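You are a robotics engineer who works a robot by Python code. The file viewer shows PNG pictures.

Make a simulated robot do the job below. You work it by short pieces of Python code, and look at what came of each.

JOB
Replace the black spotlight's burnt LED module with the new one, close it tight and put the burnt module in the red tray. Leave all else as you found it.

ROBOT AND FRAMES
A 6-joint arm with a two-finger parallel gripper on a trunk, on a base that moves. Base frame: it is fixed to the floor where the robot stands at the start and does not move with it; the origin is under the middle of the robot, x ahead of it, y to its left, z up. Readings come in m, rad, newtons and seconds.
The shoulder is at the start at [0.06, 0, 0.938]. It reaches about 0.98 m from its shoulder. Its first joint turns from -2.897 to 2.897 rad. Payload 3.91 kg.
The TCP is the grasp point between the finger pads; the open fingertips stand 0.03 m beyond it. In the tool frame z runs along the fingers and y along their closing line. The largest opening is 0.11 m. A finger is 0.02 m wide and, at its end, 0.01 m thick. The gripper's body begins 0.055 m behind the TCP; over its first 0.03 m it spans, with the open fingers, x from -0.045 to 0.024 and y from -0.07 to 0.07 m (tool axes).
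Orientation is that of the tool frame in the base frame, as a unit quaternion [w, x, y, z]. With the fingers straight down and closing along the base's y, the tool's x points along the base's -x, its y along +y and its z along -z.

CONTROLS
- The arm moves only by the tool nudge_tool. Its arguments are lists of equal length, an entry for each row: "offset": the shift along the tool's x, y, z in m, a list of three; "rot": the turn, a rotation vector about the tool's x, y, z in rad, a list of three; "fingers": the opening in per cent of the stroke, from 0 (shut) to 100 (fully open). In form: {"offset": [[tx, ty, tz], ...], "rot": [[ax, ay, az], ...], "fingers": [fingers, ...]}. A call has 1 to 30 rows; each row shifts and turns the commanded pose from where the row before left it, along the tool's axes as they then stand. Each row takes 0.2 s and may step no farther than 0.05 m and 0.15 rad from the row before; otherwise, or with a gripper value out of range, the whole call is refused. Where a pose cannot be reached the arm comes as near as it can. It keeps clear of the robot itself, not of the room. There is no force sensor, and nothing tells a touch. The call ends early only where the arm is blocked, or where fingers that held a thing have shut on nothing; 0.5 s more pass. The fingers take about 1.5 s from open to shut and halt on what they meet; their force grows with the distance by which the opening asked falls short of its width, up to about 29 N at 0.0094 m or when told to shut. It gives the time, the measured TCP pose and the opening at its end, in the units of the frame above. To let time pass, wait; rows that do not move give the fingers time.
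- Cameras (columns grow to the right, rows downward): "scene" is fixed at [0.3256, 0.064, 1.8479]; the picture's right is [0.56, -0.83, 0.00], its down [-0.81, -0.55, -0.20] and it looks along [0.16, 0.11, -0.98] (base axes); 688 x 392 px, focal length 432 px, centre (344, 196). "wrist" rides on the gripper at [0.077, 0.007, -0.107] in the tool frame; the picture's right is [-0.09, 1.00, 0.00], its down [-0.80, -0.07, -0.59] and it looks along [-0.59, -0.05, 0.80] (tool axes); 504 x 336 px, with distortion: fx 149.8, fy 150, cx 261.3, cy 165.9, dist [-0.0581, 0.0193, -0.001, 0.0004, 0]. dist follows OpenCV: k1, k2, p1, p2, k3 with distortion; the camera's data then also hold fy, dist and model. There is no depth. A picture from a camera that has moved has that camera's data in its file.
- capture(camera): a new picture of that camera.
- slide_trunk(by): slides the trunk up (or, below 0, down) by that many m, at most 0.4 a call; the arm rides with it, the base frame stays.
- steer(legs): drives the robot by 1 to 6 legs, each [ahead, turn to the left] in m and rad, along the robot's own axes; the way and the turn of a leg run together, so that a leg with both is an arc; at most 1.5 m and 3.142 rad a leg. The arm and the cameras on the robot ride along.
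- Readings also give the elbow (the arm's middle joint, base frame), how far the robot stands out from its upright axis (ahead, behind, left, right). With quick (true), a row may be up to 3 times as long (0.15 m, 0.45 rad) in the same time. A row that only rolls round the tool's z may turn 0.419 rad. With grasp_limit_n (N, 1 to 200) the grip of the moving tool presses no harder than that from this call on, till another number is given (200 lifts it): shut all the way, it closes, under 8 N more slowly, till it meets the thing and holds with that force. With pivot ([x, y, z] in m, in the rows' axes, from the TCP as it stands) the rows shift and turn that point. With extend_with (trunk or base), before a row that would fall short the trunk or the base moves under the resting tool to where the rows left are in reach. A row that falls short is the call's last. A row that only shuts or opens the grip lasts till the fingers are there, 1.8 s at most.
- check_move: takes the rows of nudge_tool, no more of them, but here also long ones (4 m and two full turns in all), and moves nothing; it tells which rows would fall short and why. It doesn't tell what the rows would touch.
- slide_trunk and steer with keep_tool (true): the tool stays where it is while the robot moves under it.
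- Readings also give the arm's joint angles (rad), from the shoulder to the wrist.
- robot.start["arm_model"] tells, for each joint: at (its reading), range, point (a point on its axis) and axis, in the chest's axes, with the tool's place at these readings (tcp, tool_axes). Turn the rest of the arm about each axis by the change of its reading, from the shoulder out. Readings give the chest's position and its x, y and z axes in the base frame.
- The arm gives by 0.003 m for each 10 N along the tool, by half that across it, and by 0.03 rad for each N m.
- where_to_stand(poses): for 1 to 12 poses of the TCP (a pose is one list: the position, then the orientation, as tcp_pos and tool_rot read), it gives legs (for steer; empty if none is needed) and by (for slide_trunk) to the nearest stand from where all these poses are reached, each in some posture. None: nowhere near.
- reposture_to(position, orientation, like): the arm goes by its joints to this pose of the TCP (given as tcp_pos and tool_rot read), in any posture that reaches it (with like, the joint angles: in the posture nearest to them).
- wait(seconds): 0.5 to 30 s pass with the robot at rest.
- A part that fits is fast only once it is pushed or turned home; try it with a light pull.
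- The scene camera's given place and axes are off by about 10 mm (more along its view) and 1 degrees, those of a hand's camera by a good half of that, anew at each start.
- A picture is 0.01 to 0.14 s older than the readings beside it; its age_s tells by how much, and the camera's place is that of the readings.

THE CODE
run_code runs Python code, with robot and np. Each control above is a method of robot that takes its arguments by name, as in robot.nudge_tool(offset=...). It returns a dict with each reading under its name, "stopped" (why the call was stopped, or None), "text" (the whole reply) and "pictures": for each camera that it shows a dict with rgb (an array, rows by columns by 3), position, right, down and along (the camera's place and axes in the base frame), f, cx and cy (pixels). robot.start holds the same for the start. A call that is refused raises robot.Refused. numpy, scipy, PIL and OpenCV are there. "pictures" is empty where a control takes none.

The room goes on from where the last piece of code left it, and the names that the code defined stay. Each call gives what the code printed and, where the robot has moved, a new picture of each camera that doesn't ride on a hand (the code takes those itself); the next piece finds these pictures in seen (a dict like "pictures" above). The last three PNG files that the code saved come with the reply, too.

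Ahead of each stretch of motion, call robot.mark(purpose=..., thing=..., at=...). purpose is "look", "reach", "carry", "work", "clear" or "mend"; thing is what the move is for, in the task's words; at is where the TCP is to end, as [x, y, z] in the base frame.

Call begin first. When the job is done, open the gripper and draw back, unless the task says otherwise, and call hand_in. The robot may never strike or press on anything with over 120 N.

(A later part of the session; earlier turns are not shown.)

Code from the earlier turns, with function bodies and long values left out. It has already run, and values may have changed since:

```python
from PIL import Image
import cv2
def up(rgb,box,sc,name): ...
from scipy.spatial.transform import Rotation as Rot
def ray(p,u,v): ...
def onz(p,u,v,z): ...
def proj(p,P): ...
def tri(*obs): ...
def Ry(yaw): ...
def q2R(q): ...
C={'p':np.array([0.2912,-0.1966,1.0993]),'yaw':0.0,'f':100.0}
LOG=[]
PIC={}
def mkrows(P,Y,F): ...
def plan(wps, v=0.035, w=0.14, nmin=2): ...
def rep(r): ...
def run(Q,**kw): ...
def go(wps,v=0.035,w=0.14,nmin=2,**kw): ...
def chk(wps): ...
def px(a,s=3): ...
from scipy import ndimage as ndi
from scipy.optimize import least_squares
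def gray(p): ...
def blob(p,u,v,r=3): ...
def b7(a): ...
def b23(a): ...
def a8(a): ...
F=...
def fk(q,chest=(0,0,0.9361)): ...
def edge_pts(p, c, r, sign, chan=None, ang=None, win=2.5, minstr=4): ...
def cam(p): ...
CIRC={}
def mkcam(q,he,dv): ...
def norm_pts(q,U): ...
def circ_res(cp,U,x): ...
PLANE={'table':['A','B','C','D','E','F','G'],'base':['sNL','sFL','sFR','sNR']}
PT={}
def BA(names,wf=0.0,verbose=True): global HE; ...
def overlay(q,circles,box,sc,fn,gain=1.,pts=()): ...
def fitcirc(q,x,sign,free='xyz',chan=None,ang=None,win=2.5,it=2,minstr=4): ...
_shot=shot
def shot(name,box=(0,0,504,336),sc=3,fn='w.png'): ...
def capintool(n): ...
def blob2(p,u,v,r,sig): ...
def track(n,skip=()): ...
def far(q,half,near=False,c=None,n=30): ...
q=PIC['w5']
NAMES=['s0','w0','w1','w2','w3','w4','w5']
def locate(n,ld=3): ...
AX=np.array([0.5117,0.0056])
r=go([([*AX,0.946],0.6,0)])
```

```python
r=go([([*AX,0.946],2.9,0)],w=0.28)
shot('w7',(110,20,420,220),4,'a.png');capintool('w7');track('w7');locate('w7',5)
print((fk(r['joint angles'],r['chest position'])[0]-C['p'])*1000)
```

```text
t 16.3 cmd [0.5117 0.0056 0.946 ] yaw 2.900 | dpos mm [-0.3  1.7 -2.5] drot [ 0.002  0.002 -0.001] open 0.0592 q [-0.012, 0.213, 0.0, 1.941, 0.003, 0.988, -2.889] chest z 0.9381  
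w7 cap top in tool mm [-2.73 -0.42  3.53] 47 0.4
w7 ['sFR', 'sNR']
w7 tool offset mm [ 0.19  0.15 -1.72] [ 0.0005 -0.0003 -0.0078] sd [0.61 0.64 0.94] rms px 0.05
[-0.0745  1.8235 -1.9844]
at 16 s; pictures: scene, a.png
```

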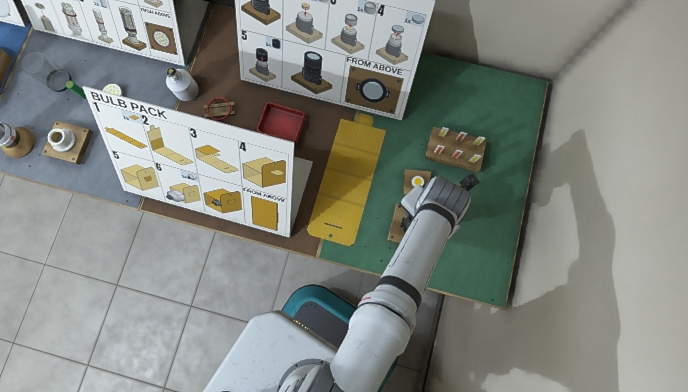

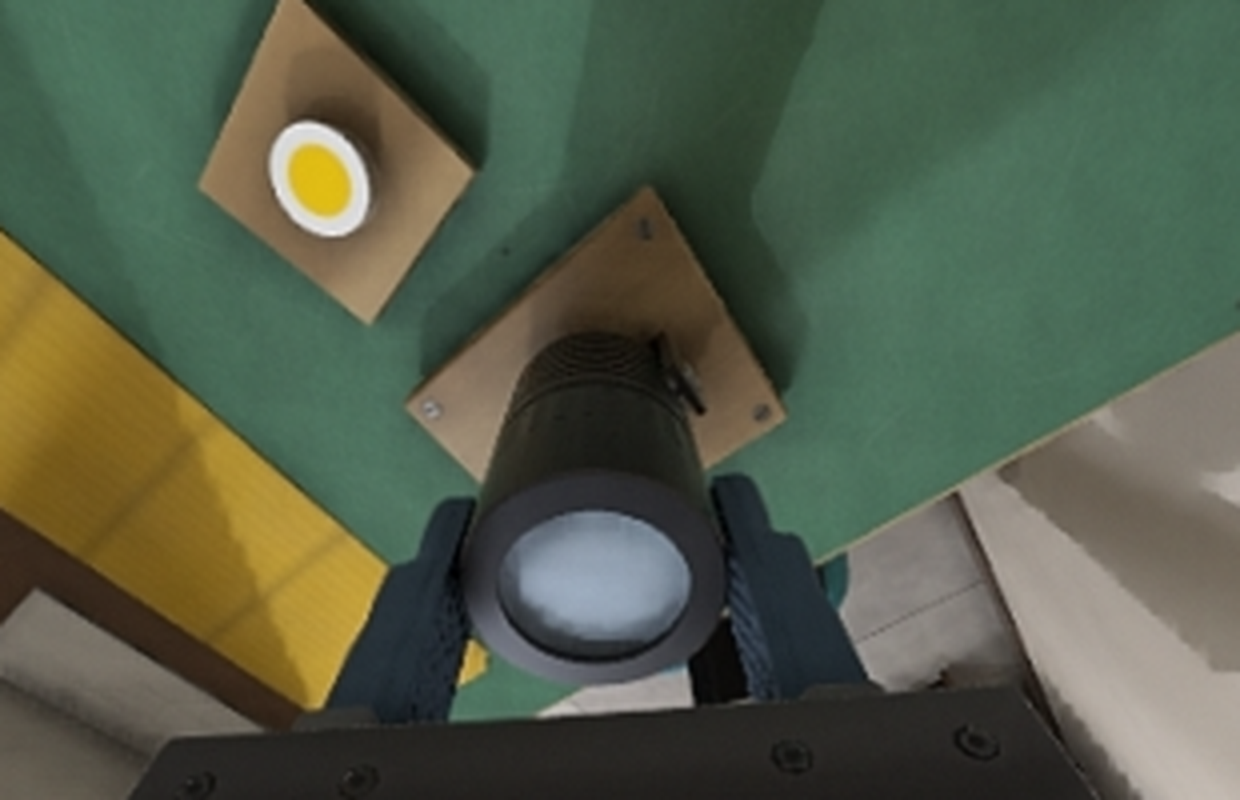

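```python
r=run(np.array([[*AX,0.944,2.9,0],[*AX,0.944,2.9,64]]))
Q=plan([([*AX,0.944],-2.7,64)],w=0.39)
r=run(np.vstack([Q,[*AX,0.944,-2.7,0]]))
shot('w8',(110,20,420,220),4,'a.png');capintool('w8');track('w8');locate('w8',3)
r=go([([*AX,0.949],0.0,0)])
shot('w9',(110,20,420,220),4,'b.png');capintool('w9');track('w9');locate('w9',5)
print((fk(r['joint angles'],r['chest position'])[0]-C['p'])*1000)
```

```text
t 17.1 cmd [0.5117 0.0056 0.944 ] yaw 2.900 | dpos mm [-0.3  0.   2.6] drot [0.002 0.002 0.001] open 0.0699 q [-0.01, 0.211, 0.0, 1.937, 0.002, 0.993, -2.892] chest z 0.9382  
t 21.7 cmd [0.5117 0.0056 0.944 ] yaw -2.700 | dpos mm [-0.1 -1.7  0.6] drot [-0.004  0.001 -0.004] open 0.0589 q [-0.014, 0.211, 0.0, 1.939, -0.003, 0.993, 2.717] chest z 0.9371  
w8 cap top in tool mm [-2.63 -0.    5.63] 42 0.38
w8 ['A', 'B', 'E', 'F', 'G', 'sFL', 'sFR']
w8 tool offset mm [-0.39 -0.45  0.73] [-0.002   0.0013 -0.0032] sd [0.34 0.26 0.32] rms px 0.13
t 26.3 cmd [0.5117 0.0056 0.949 ] yaw 0.000 | dpos mm [ 1.9 -0.5 -3.2] drot [ 0.    -0.004  0.   ] open 0.0589 q [-0.012, 0.209, 0.0, 1.936, 0.003, 0.991, 0.01] chest z 0.9373  
w9 cap top in tool mm [-1.87 -0.48  4.72] 45 0.48
w9 ['A', 'B', 'D', 'F', 'G', 'sNL', 'sFL', 'sNR']
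w9 tool offset mm [ 0.65  0.44 -3.63] [ 0.0017 -0.0023 -0.0062] sd [0.38 0.23 0.28] rms px 0.07
[ 1.2594 -1.1609 -2.3246]
at 26 s; pictures: scene, a.png, b.png
```

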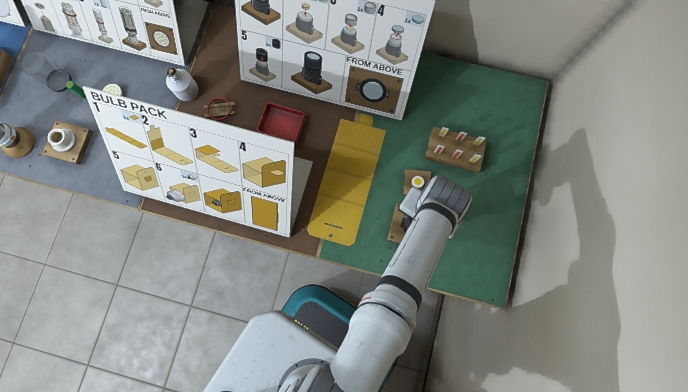

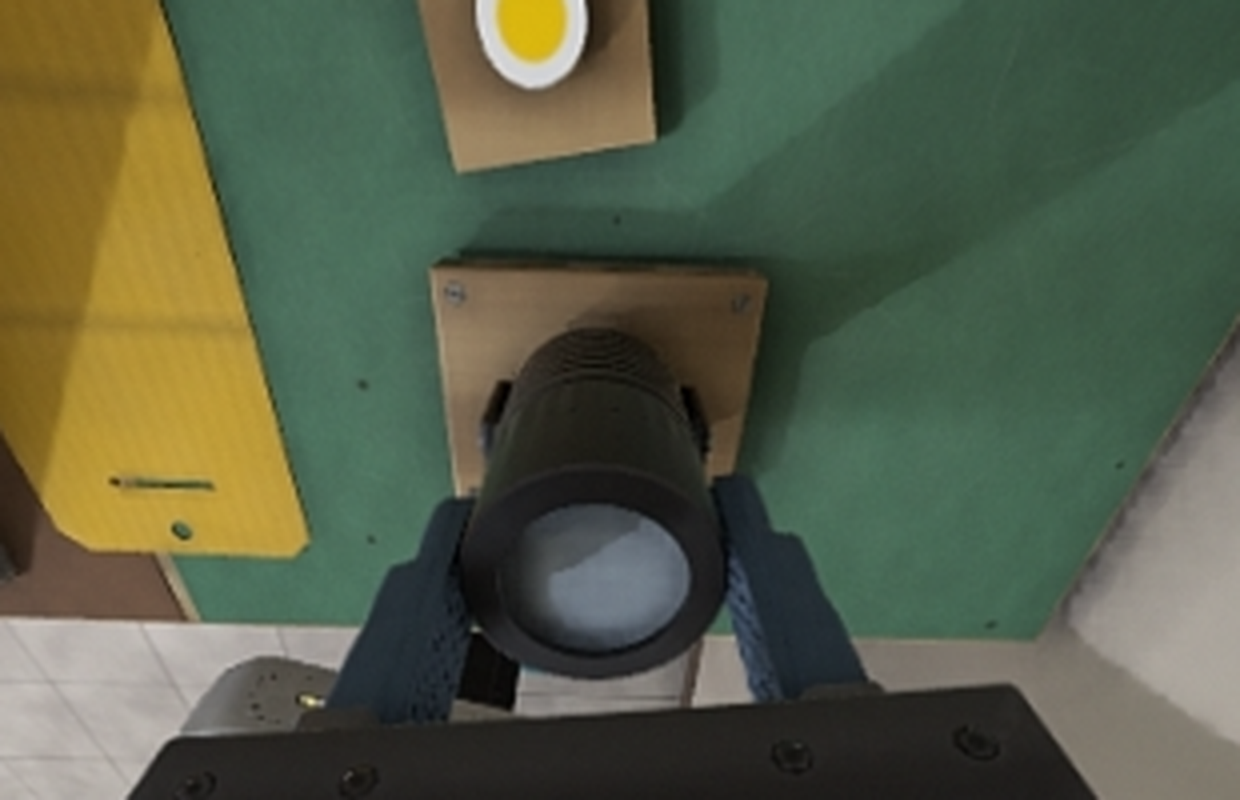

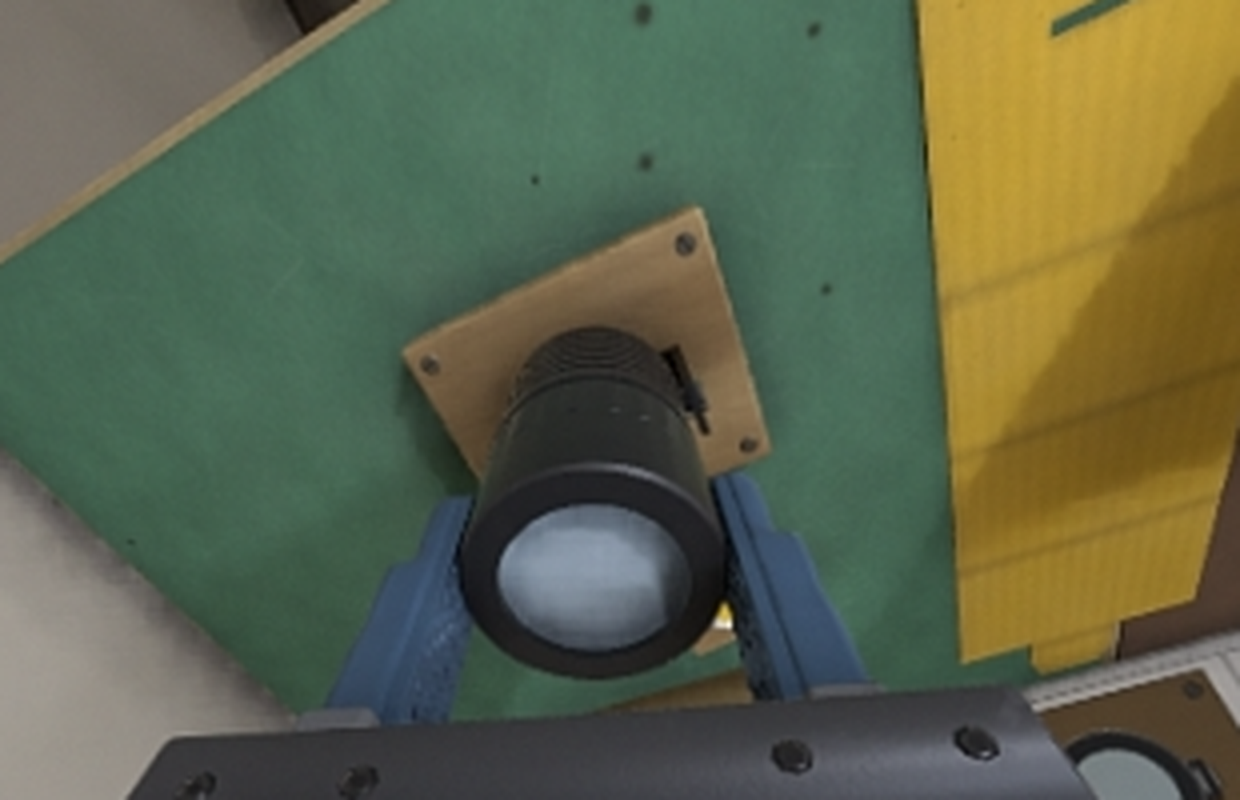

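```python
def capfit(n,x0=None,show=True):
    q=PIC[n]; x=np.array(q['cmd'][0]+q.get('dv',np.zeros(6))[:3]) if x0 is None else np.array(x0,float)
    for it in range(3):
        U1=edge_pts(q,x,.021,-1,ang=far(q,1.3,True,c=x,n=24),win=2.5 if it==0 else 1.5,minstr=6)
        U2=edge_pts(q,x,.0296,0,ang=far(q,.9,c=x,n=24),win=2.5 if it==0 else 1.5,minstr=6)
        s=least_squares(lambda a:np.r_[circ_res(cam(q),U1,np.r_[a,.021]),circ_res(cam(q),U2,np.r_[a-[0,0,.0012],.0296])],x,loss='soft_l1',f_scale=.2,x_scale=.001);x=s.x
    tp=q['cmd'][0]+q.get('dv',np.zeros(6))[:3]
    if show: print(n,'cap',x,'tool',tp,'in tool',(Ry(q['cmd'][1]).T@(x-tp)*1000).round(2),len(U1),len(U2),'%.2f'%s.fun.std())
    return x
NAMES+=['w6','w7','w8','w9']
for n in('w7',):
    CIRC['ledy']['obs'][n]=edge_pts(PIC[n],CIRC['ledy']['x'][:3],.0086,1,chan=[-.5,-.5,1])
BA(NAMES,wf=1.5,verbose=False)
for n in NAMES[4:]: capfit(n)
def strip(ns,box,sc,fn,gain=1.):
    ims=[]
    for n in ns:
        im=Image.fromarray((255*(PIC[n]['rgb']/255.)**(1/gain)).astype(np.uint8)).crop(box); ims.append(np.array(im.resize((im.width*sc,im.height*sc),Image.LANCZOS)))
    Image.fromarray(np.hstack(ims)).save(fn)
strip(['w4','w7','w8'],(220,95,298,195),7,'a.png',1.7)
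strip(['w5','w6','w9'],(220,95,298,195),7,'b.png',1.7)
```

```text
he [ 0.0032  0.0019  0.003  -0.0056 -0.0152 -0.0016] [0.0007 0.0006 0.0008 0.0021 0.0031 0.0041]
capin [0.5117 0.0055 0.9438 0.021 ] [0.0005 0.0005 0.0011 0.0001]
ledy [0.605  0.0562 0.8466 0.0086] [0.0008 0.0008 0.0017 0.0001]
ledw [0.6049 0.0565 0.8443 0.0141] [0.0008 0.0008 0.0018 0.0001]
capout [0.5117 0.0056 0.9425 0.0296] [0.0005 0.0005 0.001  0.0003]
w3 cap [0.5115 0.0054 0.9435] tool [0.5114 0.0058 0.941 ] in tool [-0.09  0.35 -2.48] 24 23 0.28
w4 cap [0.5116 0.0056 0.9436] tool [0.5116 0.0054 0.9415] in tool [-0.01 -0.16 -2.1 ] 24 24 0.49
w5 cap [0.5117 0.0053 0.9442] tool [0.5118 0.0054 0.9424] in tool [-0.17 -0.04 -1.85] 24 24 0.14
w6 cap [0.5116 0.0057 0.9451] tool [0.5115 0.0058 0.9431] in tool [ 0.   -0.14 -2.02] 24 24 0.13
w7 cap [0.5124 0.006  0.9465] tool [0.5122 0.006  0.9441] in tool [ 0.19 -0.04 -2.44] 24 19 0.49
w8 cap [0.5122 0.006  0.946 ] tool [0.5112 0.0052 0.9446] in tool [ 1.22 -0.23 -1.37] 19 24 0.28
w9 cap [0.5114 0.0056 0.9467] tool [0.5122 0.0057 0.9459] in tool [ 0.81 -0.12 -0.84] 24 24 0.14
at 26 s; pictures: a.png, b.png
```

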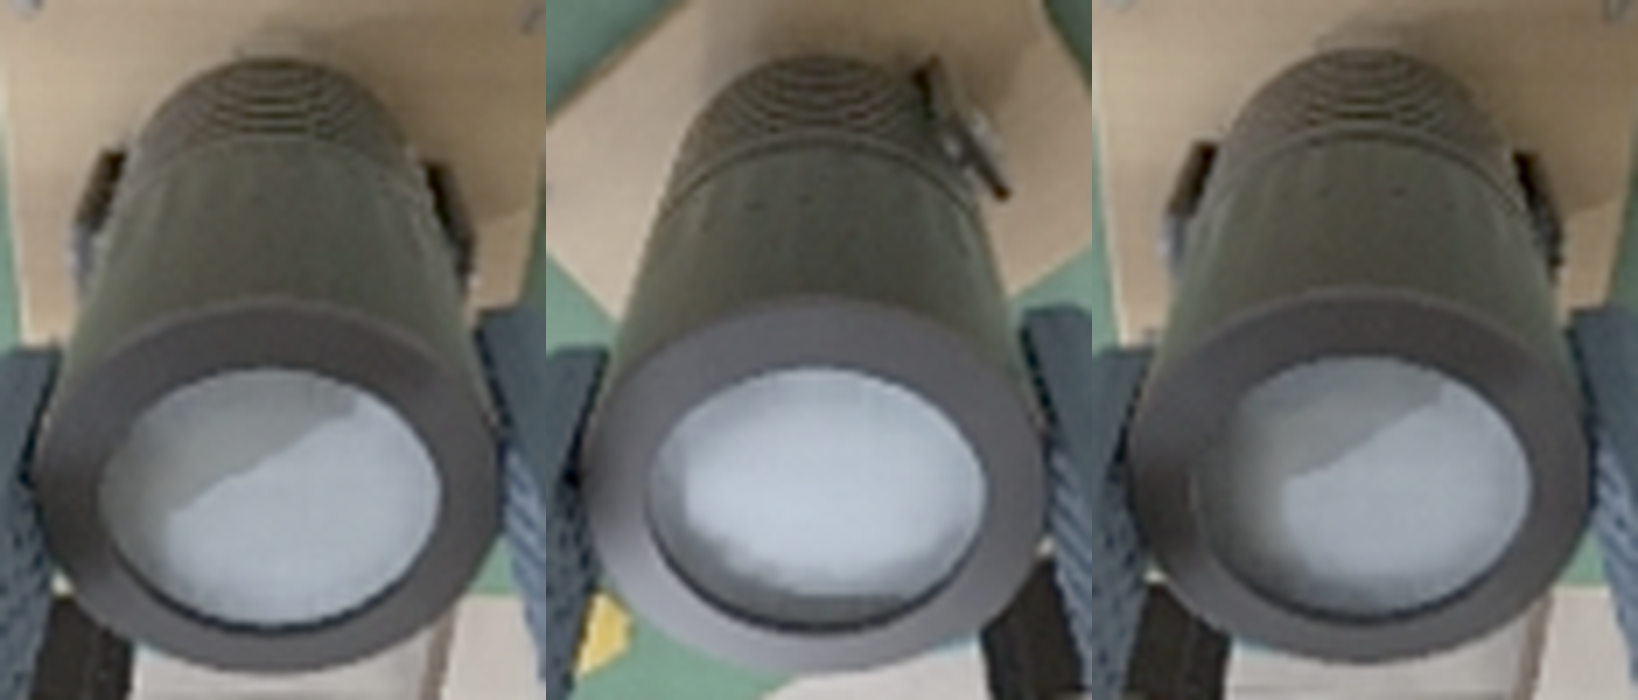

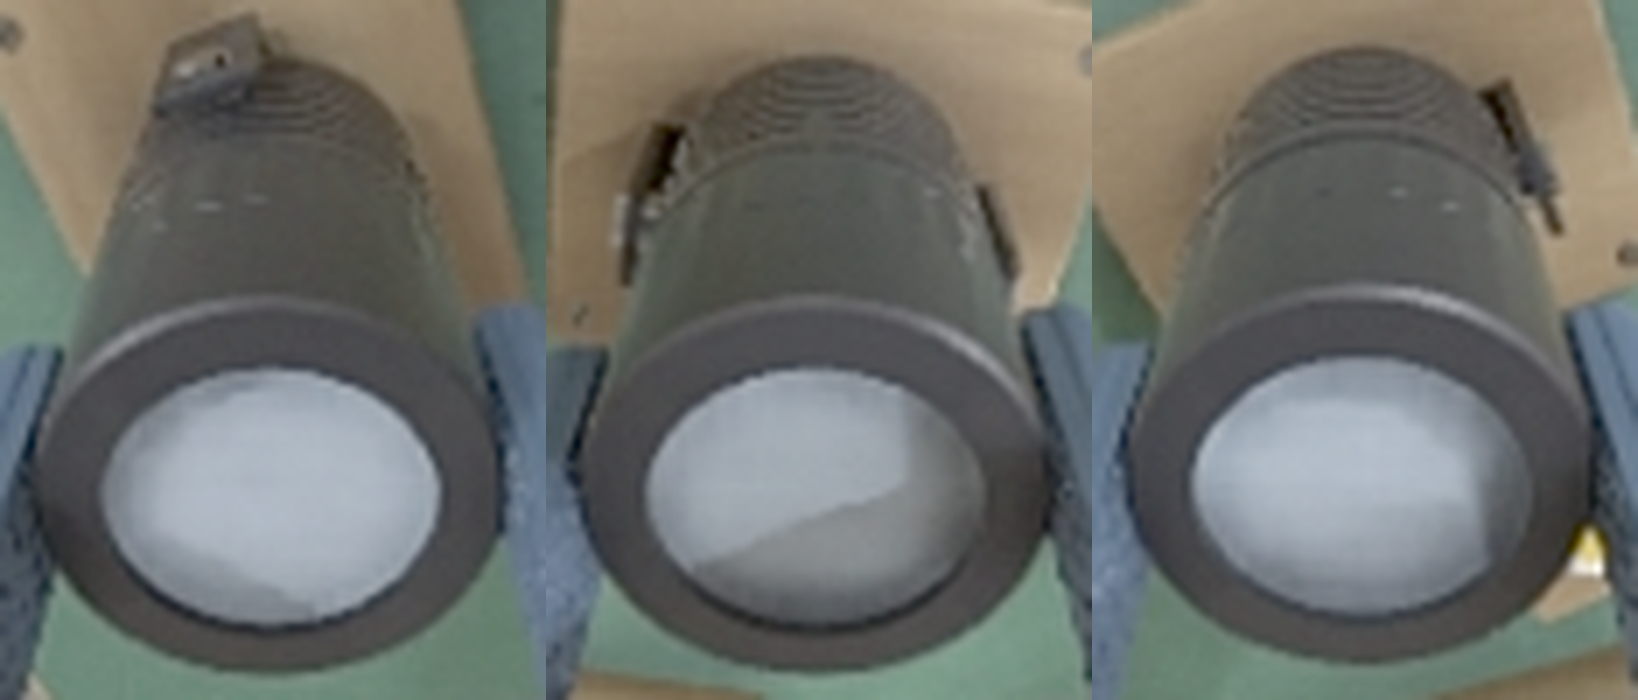

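```python
r=go([([*AX,0.950],2.9,0)])
shot('w10',(110,20,420,220),4,'b.png');track('w10');locate('w10',5);capfit('w10')
print((fk(r['joint angles'],r['chest position'])[0]-C['p'])*1000)
strip(['w7','w9','w10'],(220,95,298,195),7,'a.png',1.7)
```

```text
t 30.9 cmd [0.5117 0.0056 0.95  ] yaw 2.900 | dpos mm [-0.8  1.4 -2.8] drot [-0.002  0.004 -0.005] open 0.0589 q [-0.014, 0.209, 0.0, 1.936, -0.002, 1.0, -2.88] chest z 0.9378  
w10 ['E', 'sFR', 'sNR']
w10 tool offset mm [-0.68  0.02 -1.63] [-0.0009 -0.0015 -0.0071] sd [0.64 0.6  0.62] rms px 0.05
w10 cap [0.5118 0.0055 0.9493] tool [0.511  0.0056 0.9484] in tool [ 0.76 -0.02 -0.94] 23 20 0.56
[-1.6862 -0.0411 -2.8264]
at 31 s; pictures: scene, b.png, a.png
```

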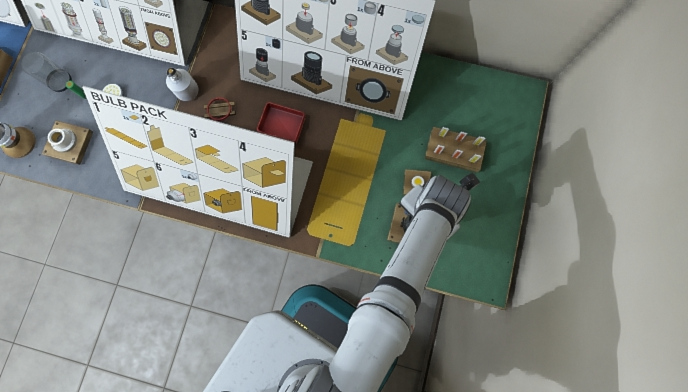

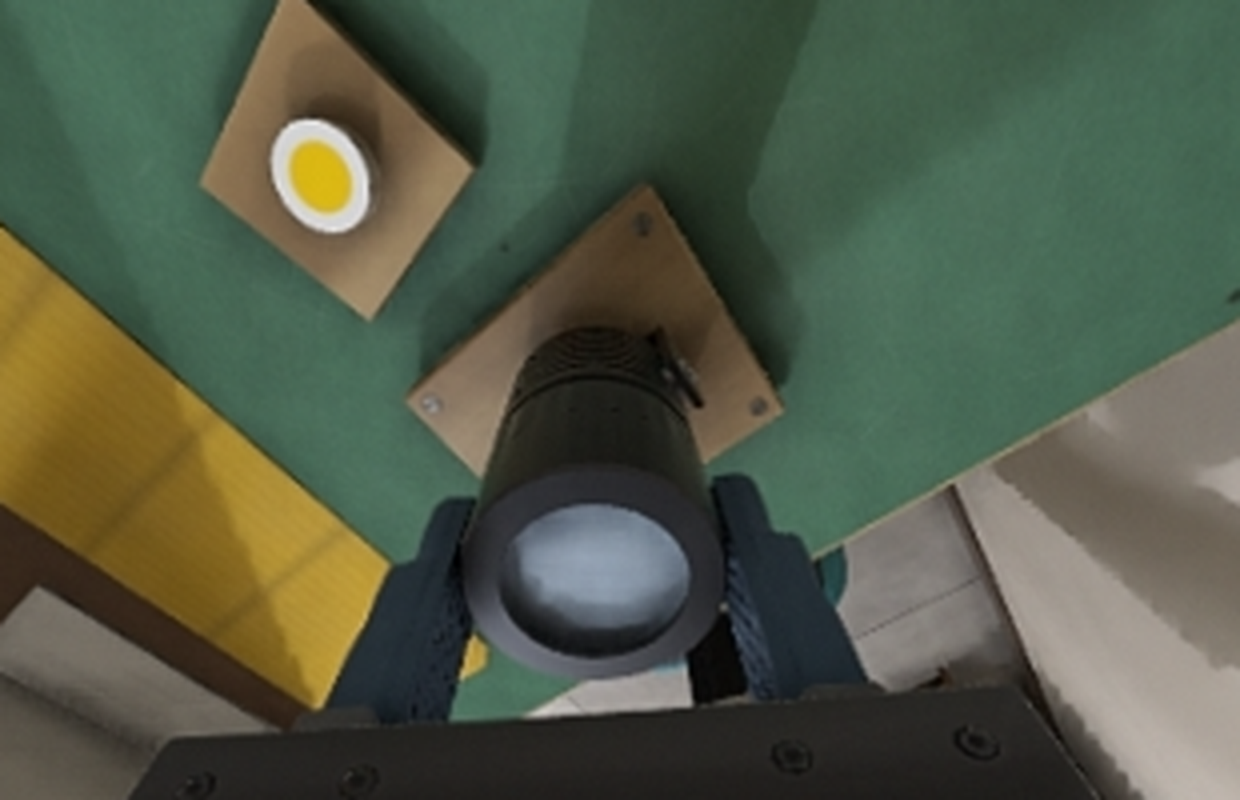

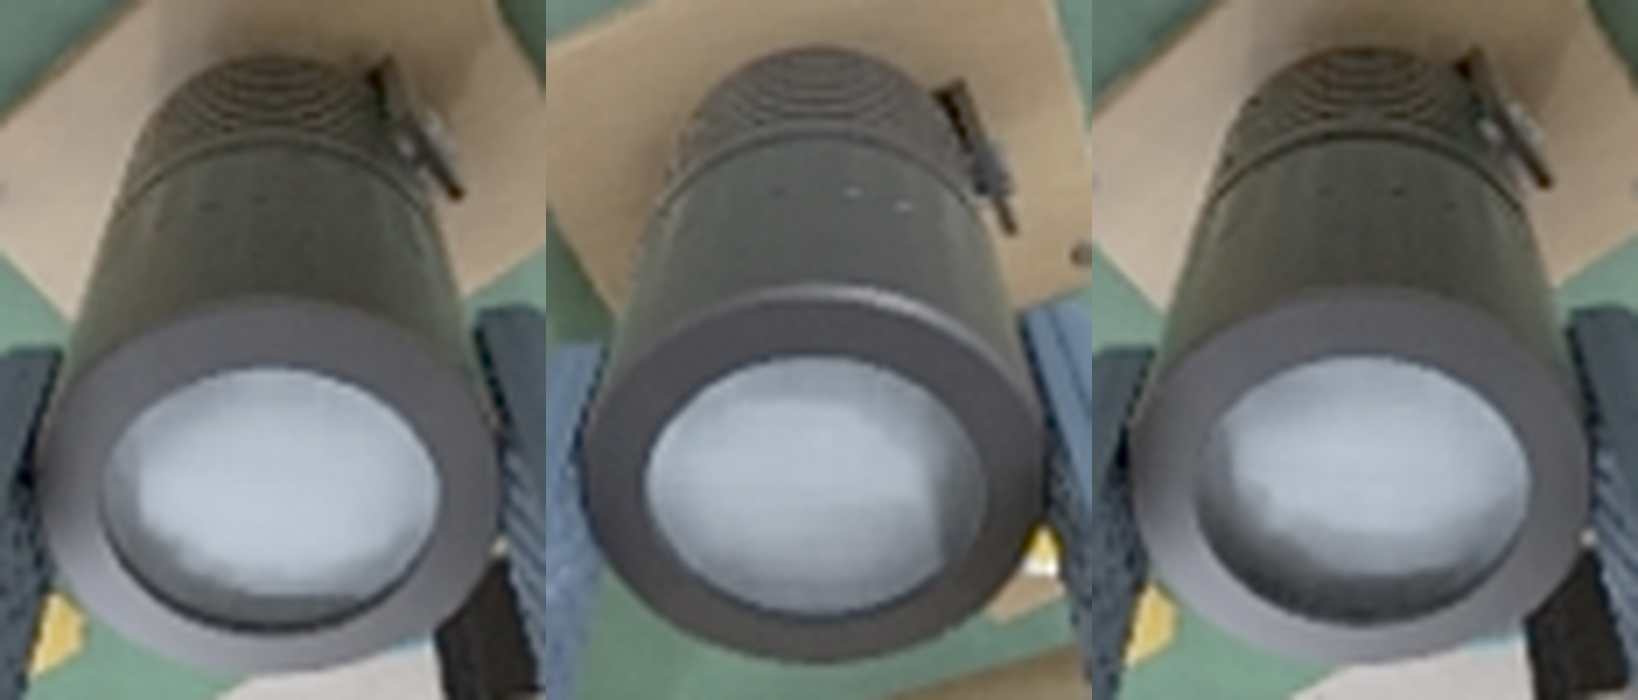

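```python
r=run(np.array([[*AX,0.946,2.9,64],[*AX,0.946,2.9,64]]))
if r['opening']<0.066: r=run(np.array([[*AX,0.946,2.9,64]]))
Q=plan([([*AX,0.946],-2.7,64)],w=0.39)
r=run(np.vstack([Q,[*AX,0.946,-2.7,0]]))
shot('w11',(110,20,420,220),4,'a.png');track('w11');locate('w11',3);capfit('w11')
r=go([([*AX,0.952],0.0,0)])
shot('w12',(110,20,420,220),4,'a.png');track('w12');locate('w12',5);capfit('w12')
print((fk(r['joint angles'],r['chest position'])[0]-C['p'])*1000)
```

```text
t 31.8 cmd [0.5117 0.0056 0.946 ] yaw 2.900 | dpos mm [ 1.1 -0.5 -0.1] drot [-0.003  0.004 -0.003] open 0.0712 q [-0.014, 0.213, 0.0, 1.934, -0.002, 0.997, -2.883] chest z 0.9378  
t 36.9 cmd [0.5117 0.0056 0.946 ] yaw -2.700 | dpos mm [-0.9  0.5 -1.1] drot [-0.003  0.003 -0.004] open 0.0591 q [-0.012, 0.213, 0.0, 1.937, 0.002, 0.995, 2.716] chest z 0.9378  
w11 ['A', 'B', 'E', 'F', 'G', 'sFL', 'sFR']
w11 tool offset mm [ 0.16 -0.39 -1.75] [ 0.0026  0.0034 -0.0034] sd [0.35 0.23 0.29] rms px 0.11
w11 cap [0.5121 0.0056 0.9475] tool [0.5119 0.0052 0.9442] in tool [ 0.34 -0.26 -3.25] 19 24 0.32
t 41.5 cmd [0.5117 0.0056 0.952 ] yaw 0.000 | dpos mm [ 2.4  0.5 -5.2] drot [ 0.    -0.002 -0.004] open 0.059 q [-0.014, 0.208, 0.0, 1.937, -0.002, 0.991, 0.017] chest z 0.9376  
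w12 ['A', 'B', 'C', 'D', 'G', 'sNL', 'sFL', 'sNR']
w12 tool offset mm [ 0.2   0.18 -5.98] [-0.0007  0.0012 -0.0091] sd [0.47 0.28 0.27] rms px 0.05
w12 cap [0.5122 0.0057 0.948 ] tool [0.5119 0.0058 0.946 ] in tool [-0.26 -0.13 -1.96] 23 24 0.20
[ 1.6751 -0.0187 -4.9049]
at 41 s; pictures: scene, a.png
```

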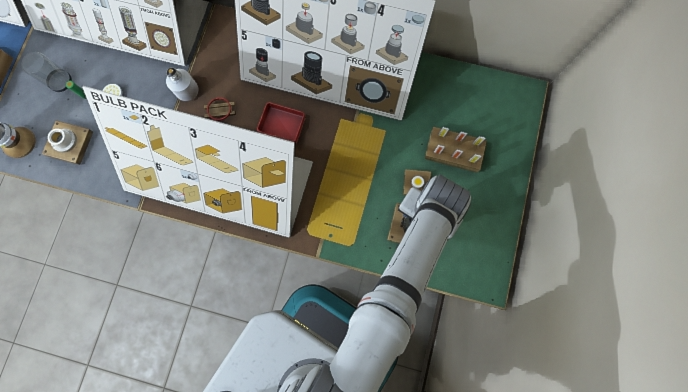

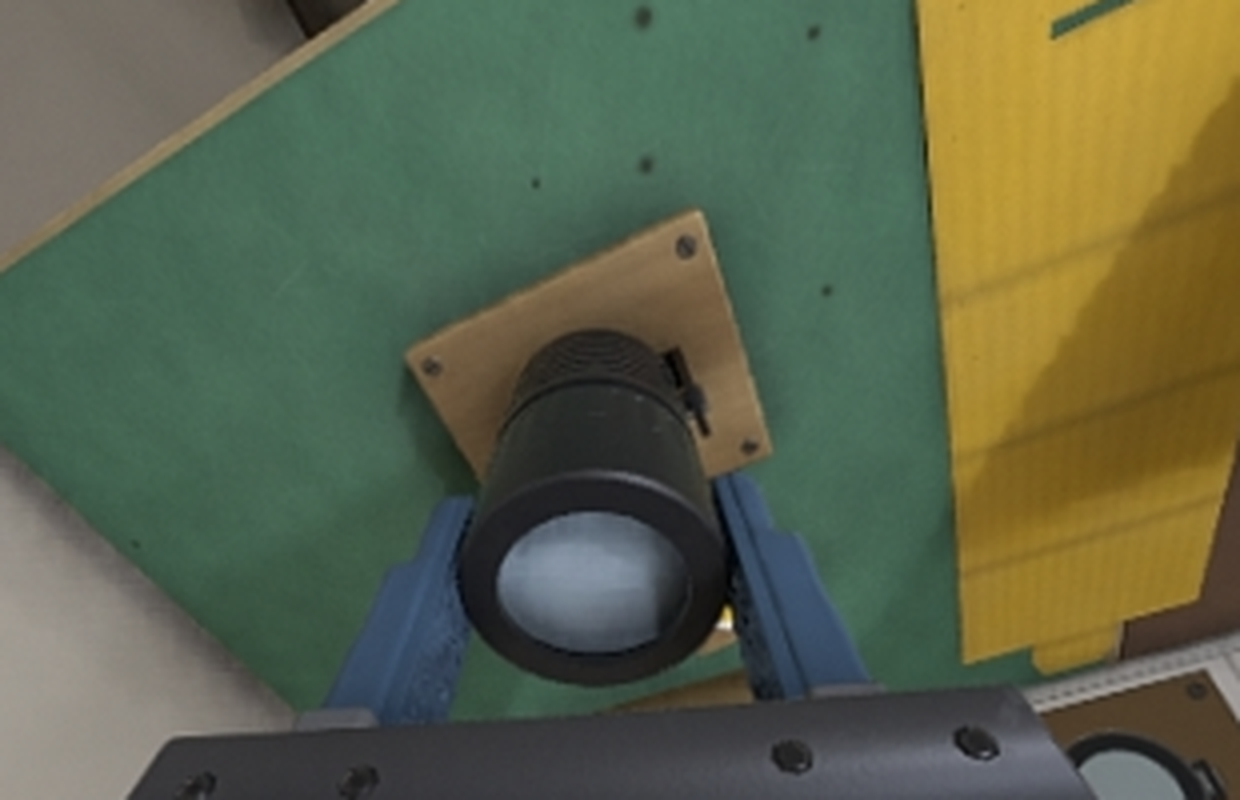

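```python
r=go([([*AX,0.952],2.9,0)],w=0.25)
shot('w13',(110,20,420,220),4,'b.png');track('w13');locate('w13',5);capfit('w13')
print((fk(r['joint angles'],r['chest position'])[0]-C['p'])*1000)
strip(['w7','w10','w13'],(220,95,298,195),7,'a.png',1.7)
```

```text
t 44.4 cmd [0.5117 0.0056 0.952 ] yaw 2.900 | dpos mm [-0.1  0.  -5. ] drot [ 0.     0.004 -0.003] open 0.059 q [-0.012, 0.209, 0.0, 1.934, 0.002, 1.0, -2.887] chest z 0.9382  
w13 ['sFR', 'sNR']
w13 tool offset mm [ 0.12 -0.15 -3.54] [ 0.0007 -0.0005 -0.0045] sd [0.63 0.66 0.97] rms px 0.04
w13 cap [0.5117 0.0056 0.9508] tool [0.5118 0.0055 0.9485] in tool [-0.11 -0.08 -2.31] 23 22 0.39
[-0.5359  0.4566 -3.7649]
at 44 s; pictures: scene, b.png, a.png
```

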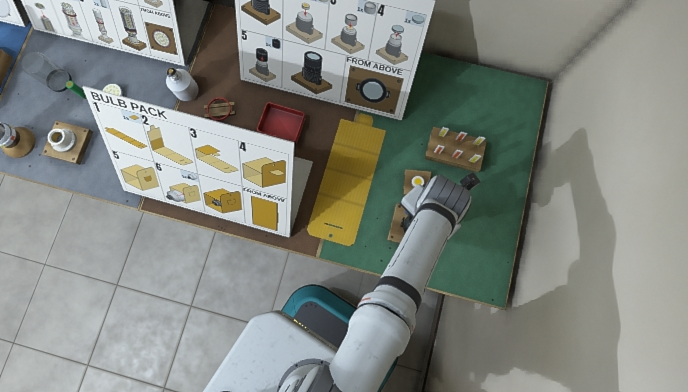

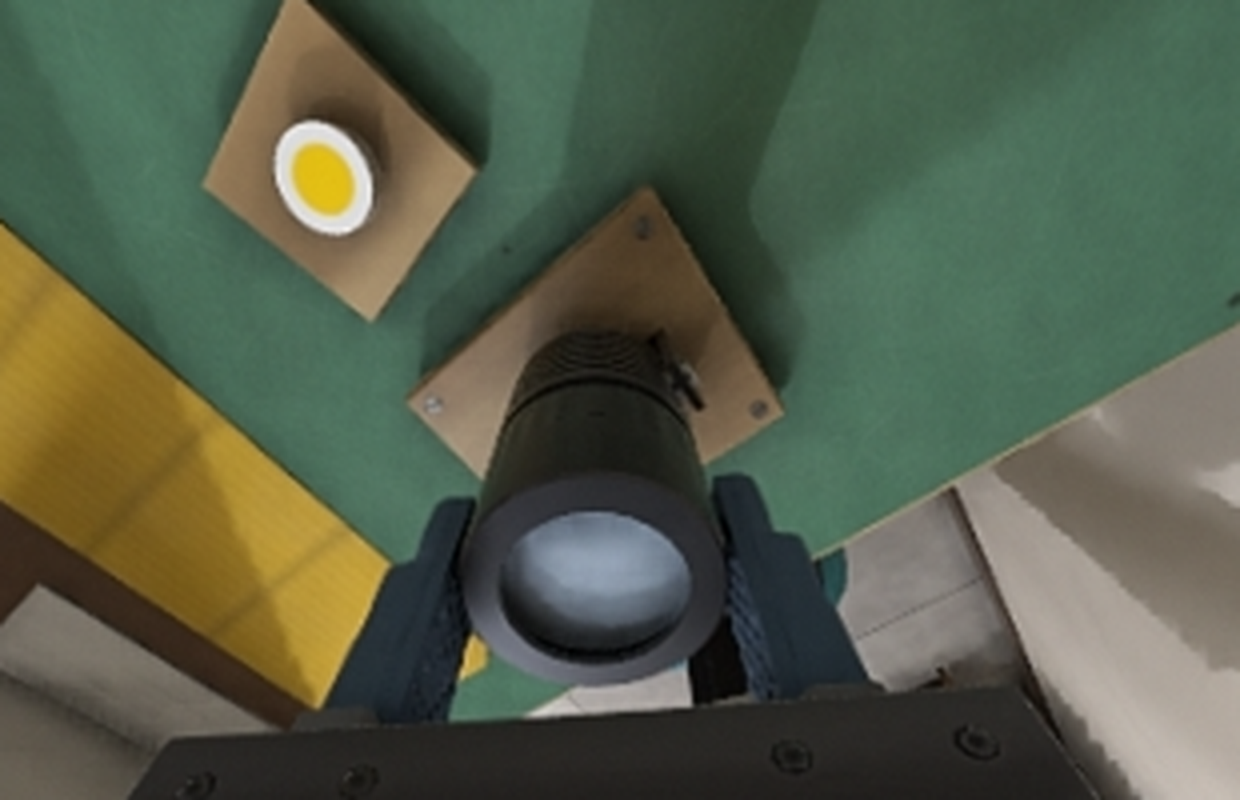

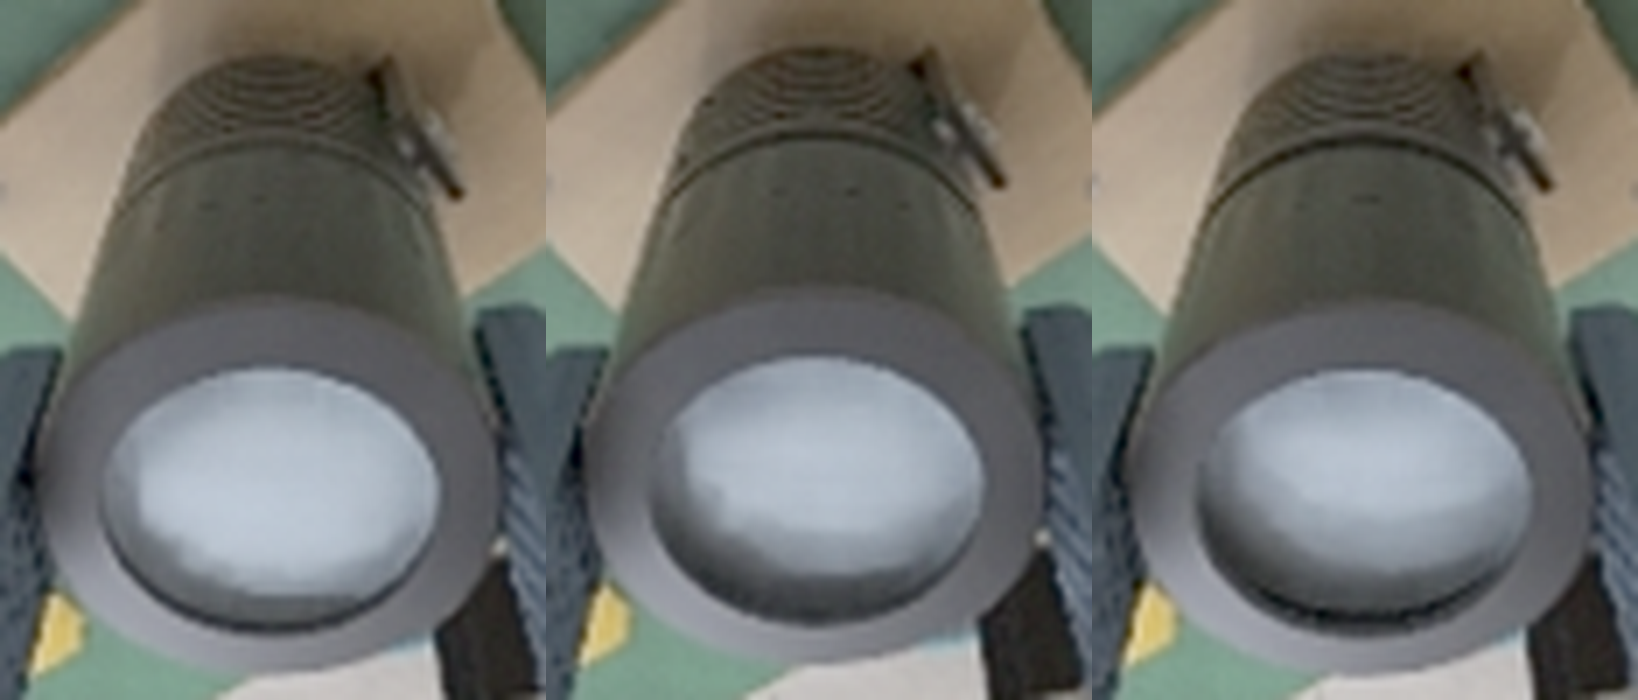

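```python
NAMES+=['w10','w11','w12','w13']
for n in('w7','w10','w13'):
    q=PIC[n]
    CIRC['ledy']['obs'][n]=edge_pts(q,CIRC['ledy']['x'][:3],.0086,1,chan=[-.5,-.5,1],ang=np.linspace(0,6.28,16,endpoint=False))
    for k in 'EG':
        u=proj(cam(q),PT[k])[0]; b=blob(q,*u); print(n,k,u,b)
        if b[0]!=u[0]: F[k][n]=b
    u=proj(cam(q),PT['F'])[0]; print(u)
BA(NAMES,wf=1.5,verbose=False)
for n in NAMES[4:]: capfit(n)
up(PIC['w13']['rgb'],(0,0,504,336),3,'a.png')
```

```text
w7 E [236.1215  82.6276] (np.float64(236.00653220399127), np.float64(82.47871837911798))
w7 G [437.8299   8.5982] (np.float64(437.8298968798847), np.float64(8.59819363929725))
[419.0391  95.6212]
w10 E [236.2274  81.819 ] (np.float64(235.76307687177817), np.float64(81.60417504438394))
w10 G [434.1315   8.5157] (np.float64(434.1315041865402), np.float64(8.515660326841328))
[417.2417  94.3216]
w13 E [236.5471  82.2426] (np.float64(236.22098786884914), np.float64(82.12679545935455))
w13 G [434.0421  10.0659] (np.float64(434.0421236716219), np.float64(10.06593459002238))
[417.067   95.2783]
he [ 0.0032  0.0019  0.0031 -0.0059 -0.0158 -0.0014] [0.0006 0.0006 0.0008 0.002  0.003  0.0041]
capin [0.5117 0.0055 0.944  0.021 ] [0.0005 0.0005 0.0011 0.0001]
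ledy [0.6048 0.0561 0.8471 0.0086] [0.0007 0.0008 0.0015 0.0001]
ledw [0.6048 0.0564 0.8449 0.014 ] [0.0008 0.0008 0.0017 0.0001]
capout [0.5117 0.0056 0.9428 0.0296] [0.0005 0.0005 0.001  0.0003]
w3 cap [0.5114 0.0054 0.9437] tool [0.5114 0.0058 0.9412] in tool [-0.1   0.35 -2.47] 24 23 0.28
w4 cap [0.5115 0.0055 0.9438] tool [0.5116 0.0054 0.9417] in tool [-0.03 -0.15 -2.07] 24 24 0.51
w5 cap [0.5117 0.0051 0.9445] tool [0.5118 0.0053 0.9426] in tool [-0.19 -0.04 -1.82] 24 24 0.13
w6 cap [0.5116 0.0056 0.9454] tool [0.5116 0.0057 0.9434] in tool [ 0.01 -0.13 -2.02] 24 24 0.14
w7 cap [0.5123 0.0057 0.9472] tool [0.5121 0.0057 0.9448] in tool [ 0.19 -0.04 -2.43] 24 19 0.50
w8 cap [0.5121 0.006  0.9462] tool [0.5112 0.0052 0.9449] in tool [ 1.19 -0.25 -1.33] 19 24 0.29
w9 cap [0.5115 0.0055 0.947 ] tool [0.5123 0.0056 0.9462] in tool [ 0.79 -0.12 -0.8 ] 24 24 0.15
w10 cap [0.5123 0.0055 0.9491] tool [0.5113 0.0057 0.9479] in tool [ 0.95 -0.01 -1.19] 23 19 0.59
w11 cap [0.5117 0.0056 0.9476] tool [0.5116 0.0053 0.9445] in tool [ 0.25 -0.26 -3.13] 19 24 0.32
w12 cap [0.5119 0.0054 0.9487] tool [0.5117 0.0055 0.9466] in tool [-0.21 -0.11 -2.05] 22 24 0.20
w13 cap [0.512  0.0057 0.9507] tool [0.512  0.0056 0.9483] in tool [-0.03 -0.04 -2.42] 23 23 0.57
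at 44 s; pictures: a.png
```

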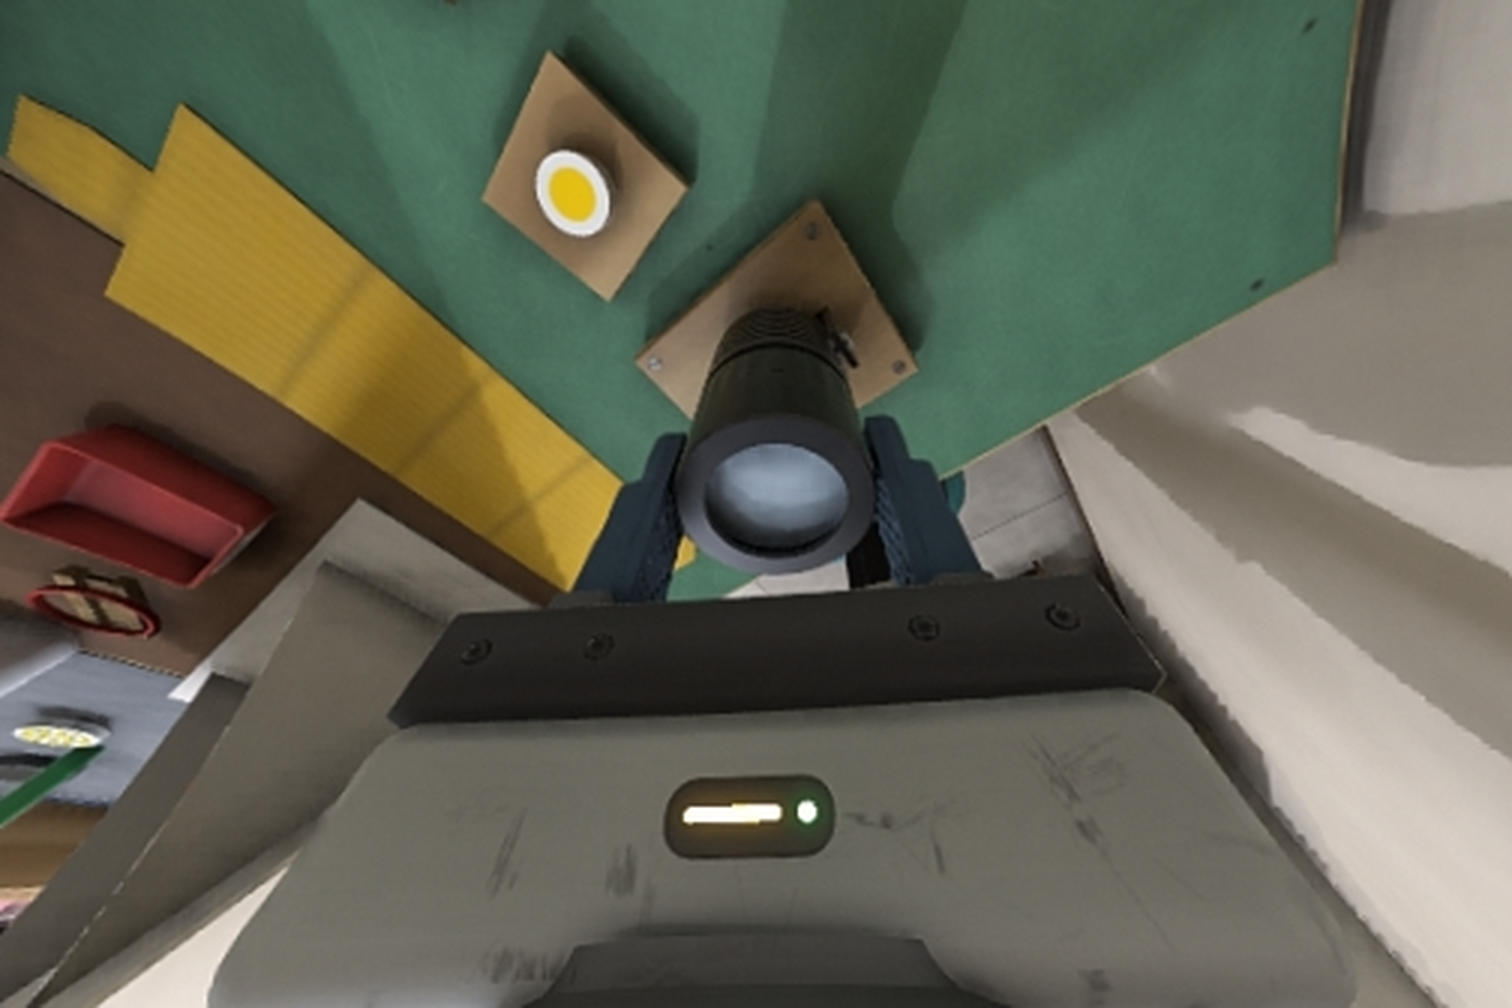

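```python
def track(n,skip=(),rng=.006,show=True):
    q=PIC[n];got=[];g=np.arange(-.012,.01201,.0003);X,Y=np.meshgrid(g,g); im=q['rgb'].astype(np.float32)
    for k in PT:
        if k=='hole': continue
        F[k].pop(n,None)
        if k in skip or (PT[k]-cam(q)['position'])@cam(q)['along']<.05: continue
        U=proj(cam(q),PT[k]+np.stack([X.ravel(),Y.ravel(),0*X.ravel()],1)).astype(np.float32); u=proj(cam(q),PT[k])[0]
        if not(5<u[0]<499 and 5<u[1]<330): continue
        if np.linalg.norm(onz(cam(q),*u,PT[k][2])-PT[k])>.001: continue
        pa=cv2.remap(im,U[:,0].reshape(X.shape),U[:,1].reshape(X.shape),cv2.INTER_CUBIC,borderMode=cv2.BORDER_REPLICATE)
        sc=k[0]=='s'; G=pa@np.array([1,0,-1.] if sc else [.3,.55,.15]); s=(.0022 if sc else .0012)/.0003
        dog=ndi.gaussian_filter(G,s)-ndi.gaussian_filter(G,s*(1.3 if sc else 1.8)); dm=np.where(np.hypot(X,Y)<(.003 if sc else rng),dog,1e9)
        j,i=np.unravel_index(dm.argmin(),dm.shape)
        if dog[j,i]>(-2.5 if sc else -1.5) or dog[j,i]>dog[j-1:j+2,i-1:i+2].min(): continue
        rr=np.hypot(X-X[j,i],Y-Y[j,i]); ring=pa[(rr>.0042)&(rr<.0052)]
        ok=(ring[:,0]>ring[:,2]*1.2) if sc else ((ring[:,1]>ring[:,0]*1.15)&(ring[:,1]>ring[:,2]*1.08))
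        if ok.mean()<.97: continue
        dx=.5*(dog[j,i-1]-dog[j,i+1])/(dog[j,i-1]-2*dog[j,i]+dog[j,i+1]);dy=.5*(dog[j-1,i]-dog[j+1,i])/(dog[j-1,i]-2*dog[j,i]+dog[j+1,i])
        F[k][n]=tuple(proj(cam(q),PT[k]+[X[j,i]+dx*.0003,Y[j,i]+dy*.0003,0])[0]);got.append(k)
    if show: print(n,got)
PT['H']=onz(cam(PIC['w12']),110+536/4-.5,20+184/4-.5,.82);F['H']={};PLANE['table'].append('H')
for n in NAMES[2:]: track(n)
BA(NAMES,wf=1.5,verbose=False)
for n in NAMES[4:]: capfit(n)
print(PT)
```

```text
w1 ['A', 'B', 'C', 'D', 'E', 'F', 'G', 'sNL', 'sFL', 'H']
w2 ['A', 'B', 'C', 'E', 'G', 'sFL', 'sFR']
w3 ['A', 'B', 'E', 'F', 'G', 'sFL', 'sFR']
w4 ['A', 'B', 'E', 'F', 'G', 'sFL', 'sFR']
w5 ['A', 'B', 'C', 'D', 'E', 'sNL', 'sFL', 'H']
w6 ['A', 'B', 'C', 'D', 'G', 'sNL', 'sNR', 'H']
w7 ['E', 'F', 'G', 'sFL', 'sFR', 'sNR']
w8 ['A', 'B', 'E', 'F', 'G', 'sFL', 'sFR']
w9 ['A', 'B', 'C', 'D', 'F', 'G', 'sNL', 'sFL', 'sNR', 'H']
w10 ['E', 'F', 'G', 'sFL', 'sFR', 'sNR']
w11 ['A', 'B', 'E', 'F', 'G', 'sFL', 'sFR']
w12 ['A', 'B', 'C', 'D', 'F', 'G', 'sNL', 'sFL', 'sNR', 'H']
w13 ['E', 'F', 'G', 'sFL', 'sFR', 'sNR']
he [ 0.0034  0.002   0.0031 -0.0053 -0.0166 -0.0018] [0.0006 0.0006 0.0008 0.002  0.0027 0.0041]
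capin [0.5117 0.0055 0.9439 0.021 ] [0.0005 0.0005 0.0011 0.0001]
ledy [0.6049 0.0561 0.8463 0.0086] [0.0007 0.0007 0.0013 0.0001]
ledw [0.6049 0.0564 0.844  0.0141] [0.0008 0.0008 0.0017 0.0001]
capout [0.5117 0.0055 0.9428 0.0295] [0.0005 0.0005 0.001  0.0003]
w3 cap [0.5116 0.0054 0.9438] tool [0.5114 0.0058 0.9412] in tool [ 0.02  0.42 -2.58] 24 23 0.28
w4 cap [0.5117 0.0056 0.9439] tool [0.5116 0.0054 0.9417] in tool [ 0.13 -0.08 -2.24] 24 24 0.49
w5 cap [0.5118 0.0054 0.9445] tool [0.5118 0.0054 0.9425] in tool [-0.02  0.02 -2.01] 24 24 0.13
w6 cap [0.5115 0.0054 0.9456] tool [0.5115 0.0055 0.9435] in tool [ 0.09 -0.06 -2.09] 24 24 0.14
w7 cap [0.5116 0.0052 0.9465] tool [0.5114 0.0053 0.9441] in tool [ 0.17  0.01 -2.34] 24 20 0.50
w8 cap [0.5123 0.0059 0.9463] tool [0.5112 0.0052 0.9448] in tool [ 1.35 -0.18 -1.5 ] 19 24 0.27
w9 cap [0.5117 0.0054 0.9471] tool [0.5125 0.0054 0.9464] in tool [ 0.79 -0.07 -0.76] 24 24 0.14
w10 cap [0.5118 0.0051 0.9485] tool [0.5108 0.0054 0.9473] in tool [ 0.97  0.06 -1.2 ] 23 20 0.56
w11 cap [0.5117 0.0056 0.9478] tool [0.5115 0.0053 0.9445] in tool [ 0.35 -0.19 -3.22] 19 24 0.32
w12 cap [0.512  0.0053 0.9487] tool [0.5118 0.0054 0.9467] in tool [-0.21 -0.06 -2.01] 22 24 0.19
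w13 cap [0.5117 0.005  0.9503] tool [0.5116 0.0051 0.9477] in tool [ 0.15  0.   -2.6 ] 23 22 0.44
{'A': array([0.4834, 0.0908, 0.8208]), 'B': array([0.4123, 0.079 , 0.8208]), 'C': array([0.4045, 0.03  , 0.8208]), 'D': array([0.4401, 0.0287, 0.8208]), 'E': array([0.5682, 0.0185, 0.8208]), 'F': array([ 0.4669, -0.2286,  0.8207]), 'G': array([ 0.56  , -0.2173,  0.8208]), 'hole': array([0.3891, 0.1608, 0.8229]), 'sNL': array([0.4623, 0.0386, 0.8387]), 'sFL': array([0.5321, 0.0613, 0.8387]), 'sFR': array([ 0.5609, -0.0274,  0.8387]), 'sNR': array([ 0.4911, -0.0501,  0.8387]), 'H': array([ 0.4416, -0.0071,  0.8208])}
at 44 s; pictures: none, as the robot has not moved
```

```python
r=run(np.array([[*AX,0.949,2.9,64],[*AX,0.949,2.9,64]]))
if r['opening']<0.066: r=run(np.array([[*AX,0.949,2.9,64]]))
Q=plan([([*AX,0.949],-2.7,64)],w=0.39)
r=run(np.vstack([Q,[*AX,0.949,-2.7,0]]))
shot('w14',(110,20,420,220),4,'a.png');track('w14');locate('w14',3);capfit('w14')
r=go([([*AX,0.954],0.0,0)])
shot('w15',(110,20,420,220),4,'a.png');track('w15');locate('w15',5);capfit('w15')
print((fk(r['joint angles'],r['chest position'])[0]-C['p'])*1000)
```

```text
t 45.4 cmd [0.5117 0.0056 0.949 ] yaw 2.900 | dpos mm [-0.2 -0.5 -0.3] drot [ 0.     0.004 -0.001] open 0.0701 q [-0.012, 0.209, 0.0, 1.93, 0.002, 1.005, -2.887] chest z 0.9384  
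t 50.4 cmd [0.5117 0.0056 0.949 ] yaw -2.700 | dpos mm [-0.4 -0.4 -0.2] drot [-0.     0.002 -0.004] open 0.0591 q [-0.012, 0.208, 0.0, 1.932, -0.002, 1.004, 2.717] chest z 0.9384  
w14 ['A', 'B', 'E', 'F', 'G', 'sFL', 'sFR']
w14 tool offset mm [-0.39 -0.23  0.14] [-0.0015  0.0012 -0.0034] sd [0.34 0.23 0.29] rms px 0.03
w14 cap [0.5121 0.0061 0.9498] tool [0.5113 0.0054 0.9491] in tool [ 1.05 -0.27 -0.69] 15 24 0.25
t 55.2 cmd [0.5117 0.0056 0.954 ] yaw 0.000 | dpos mm [-0.7 -0.6 -1.4] drot [-0.002  0.004 -0.002] open 0.0591 q [-0.012, 0.204, 0.0, 1.925, -0.002, 1.016, 0.016] chest z 0.9383  
w15 ['A', 'B', 'C', 'D', 'F', 'G', 'sNL', 'sFL', 'sNR', 'H']
w15 tool offset mm [-1.81 -0.78 -0.71] [0.0009 0.0052 0.    ] sd [0.43 0.23 0.27] rms px 0.04
w15 cap [0.5096 0.0047 0.9529] tool [0.5099 0.0048 0.9533] in tool [ 0.25 -0.12  0.35] 19 24 0.21
[-0.7284 -0.6368 -0.4108]
at 55 s; pictures: scene, a.png
```

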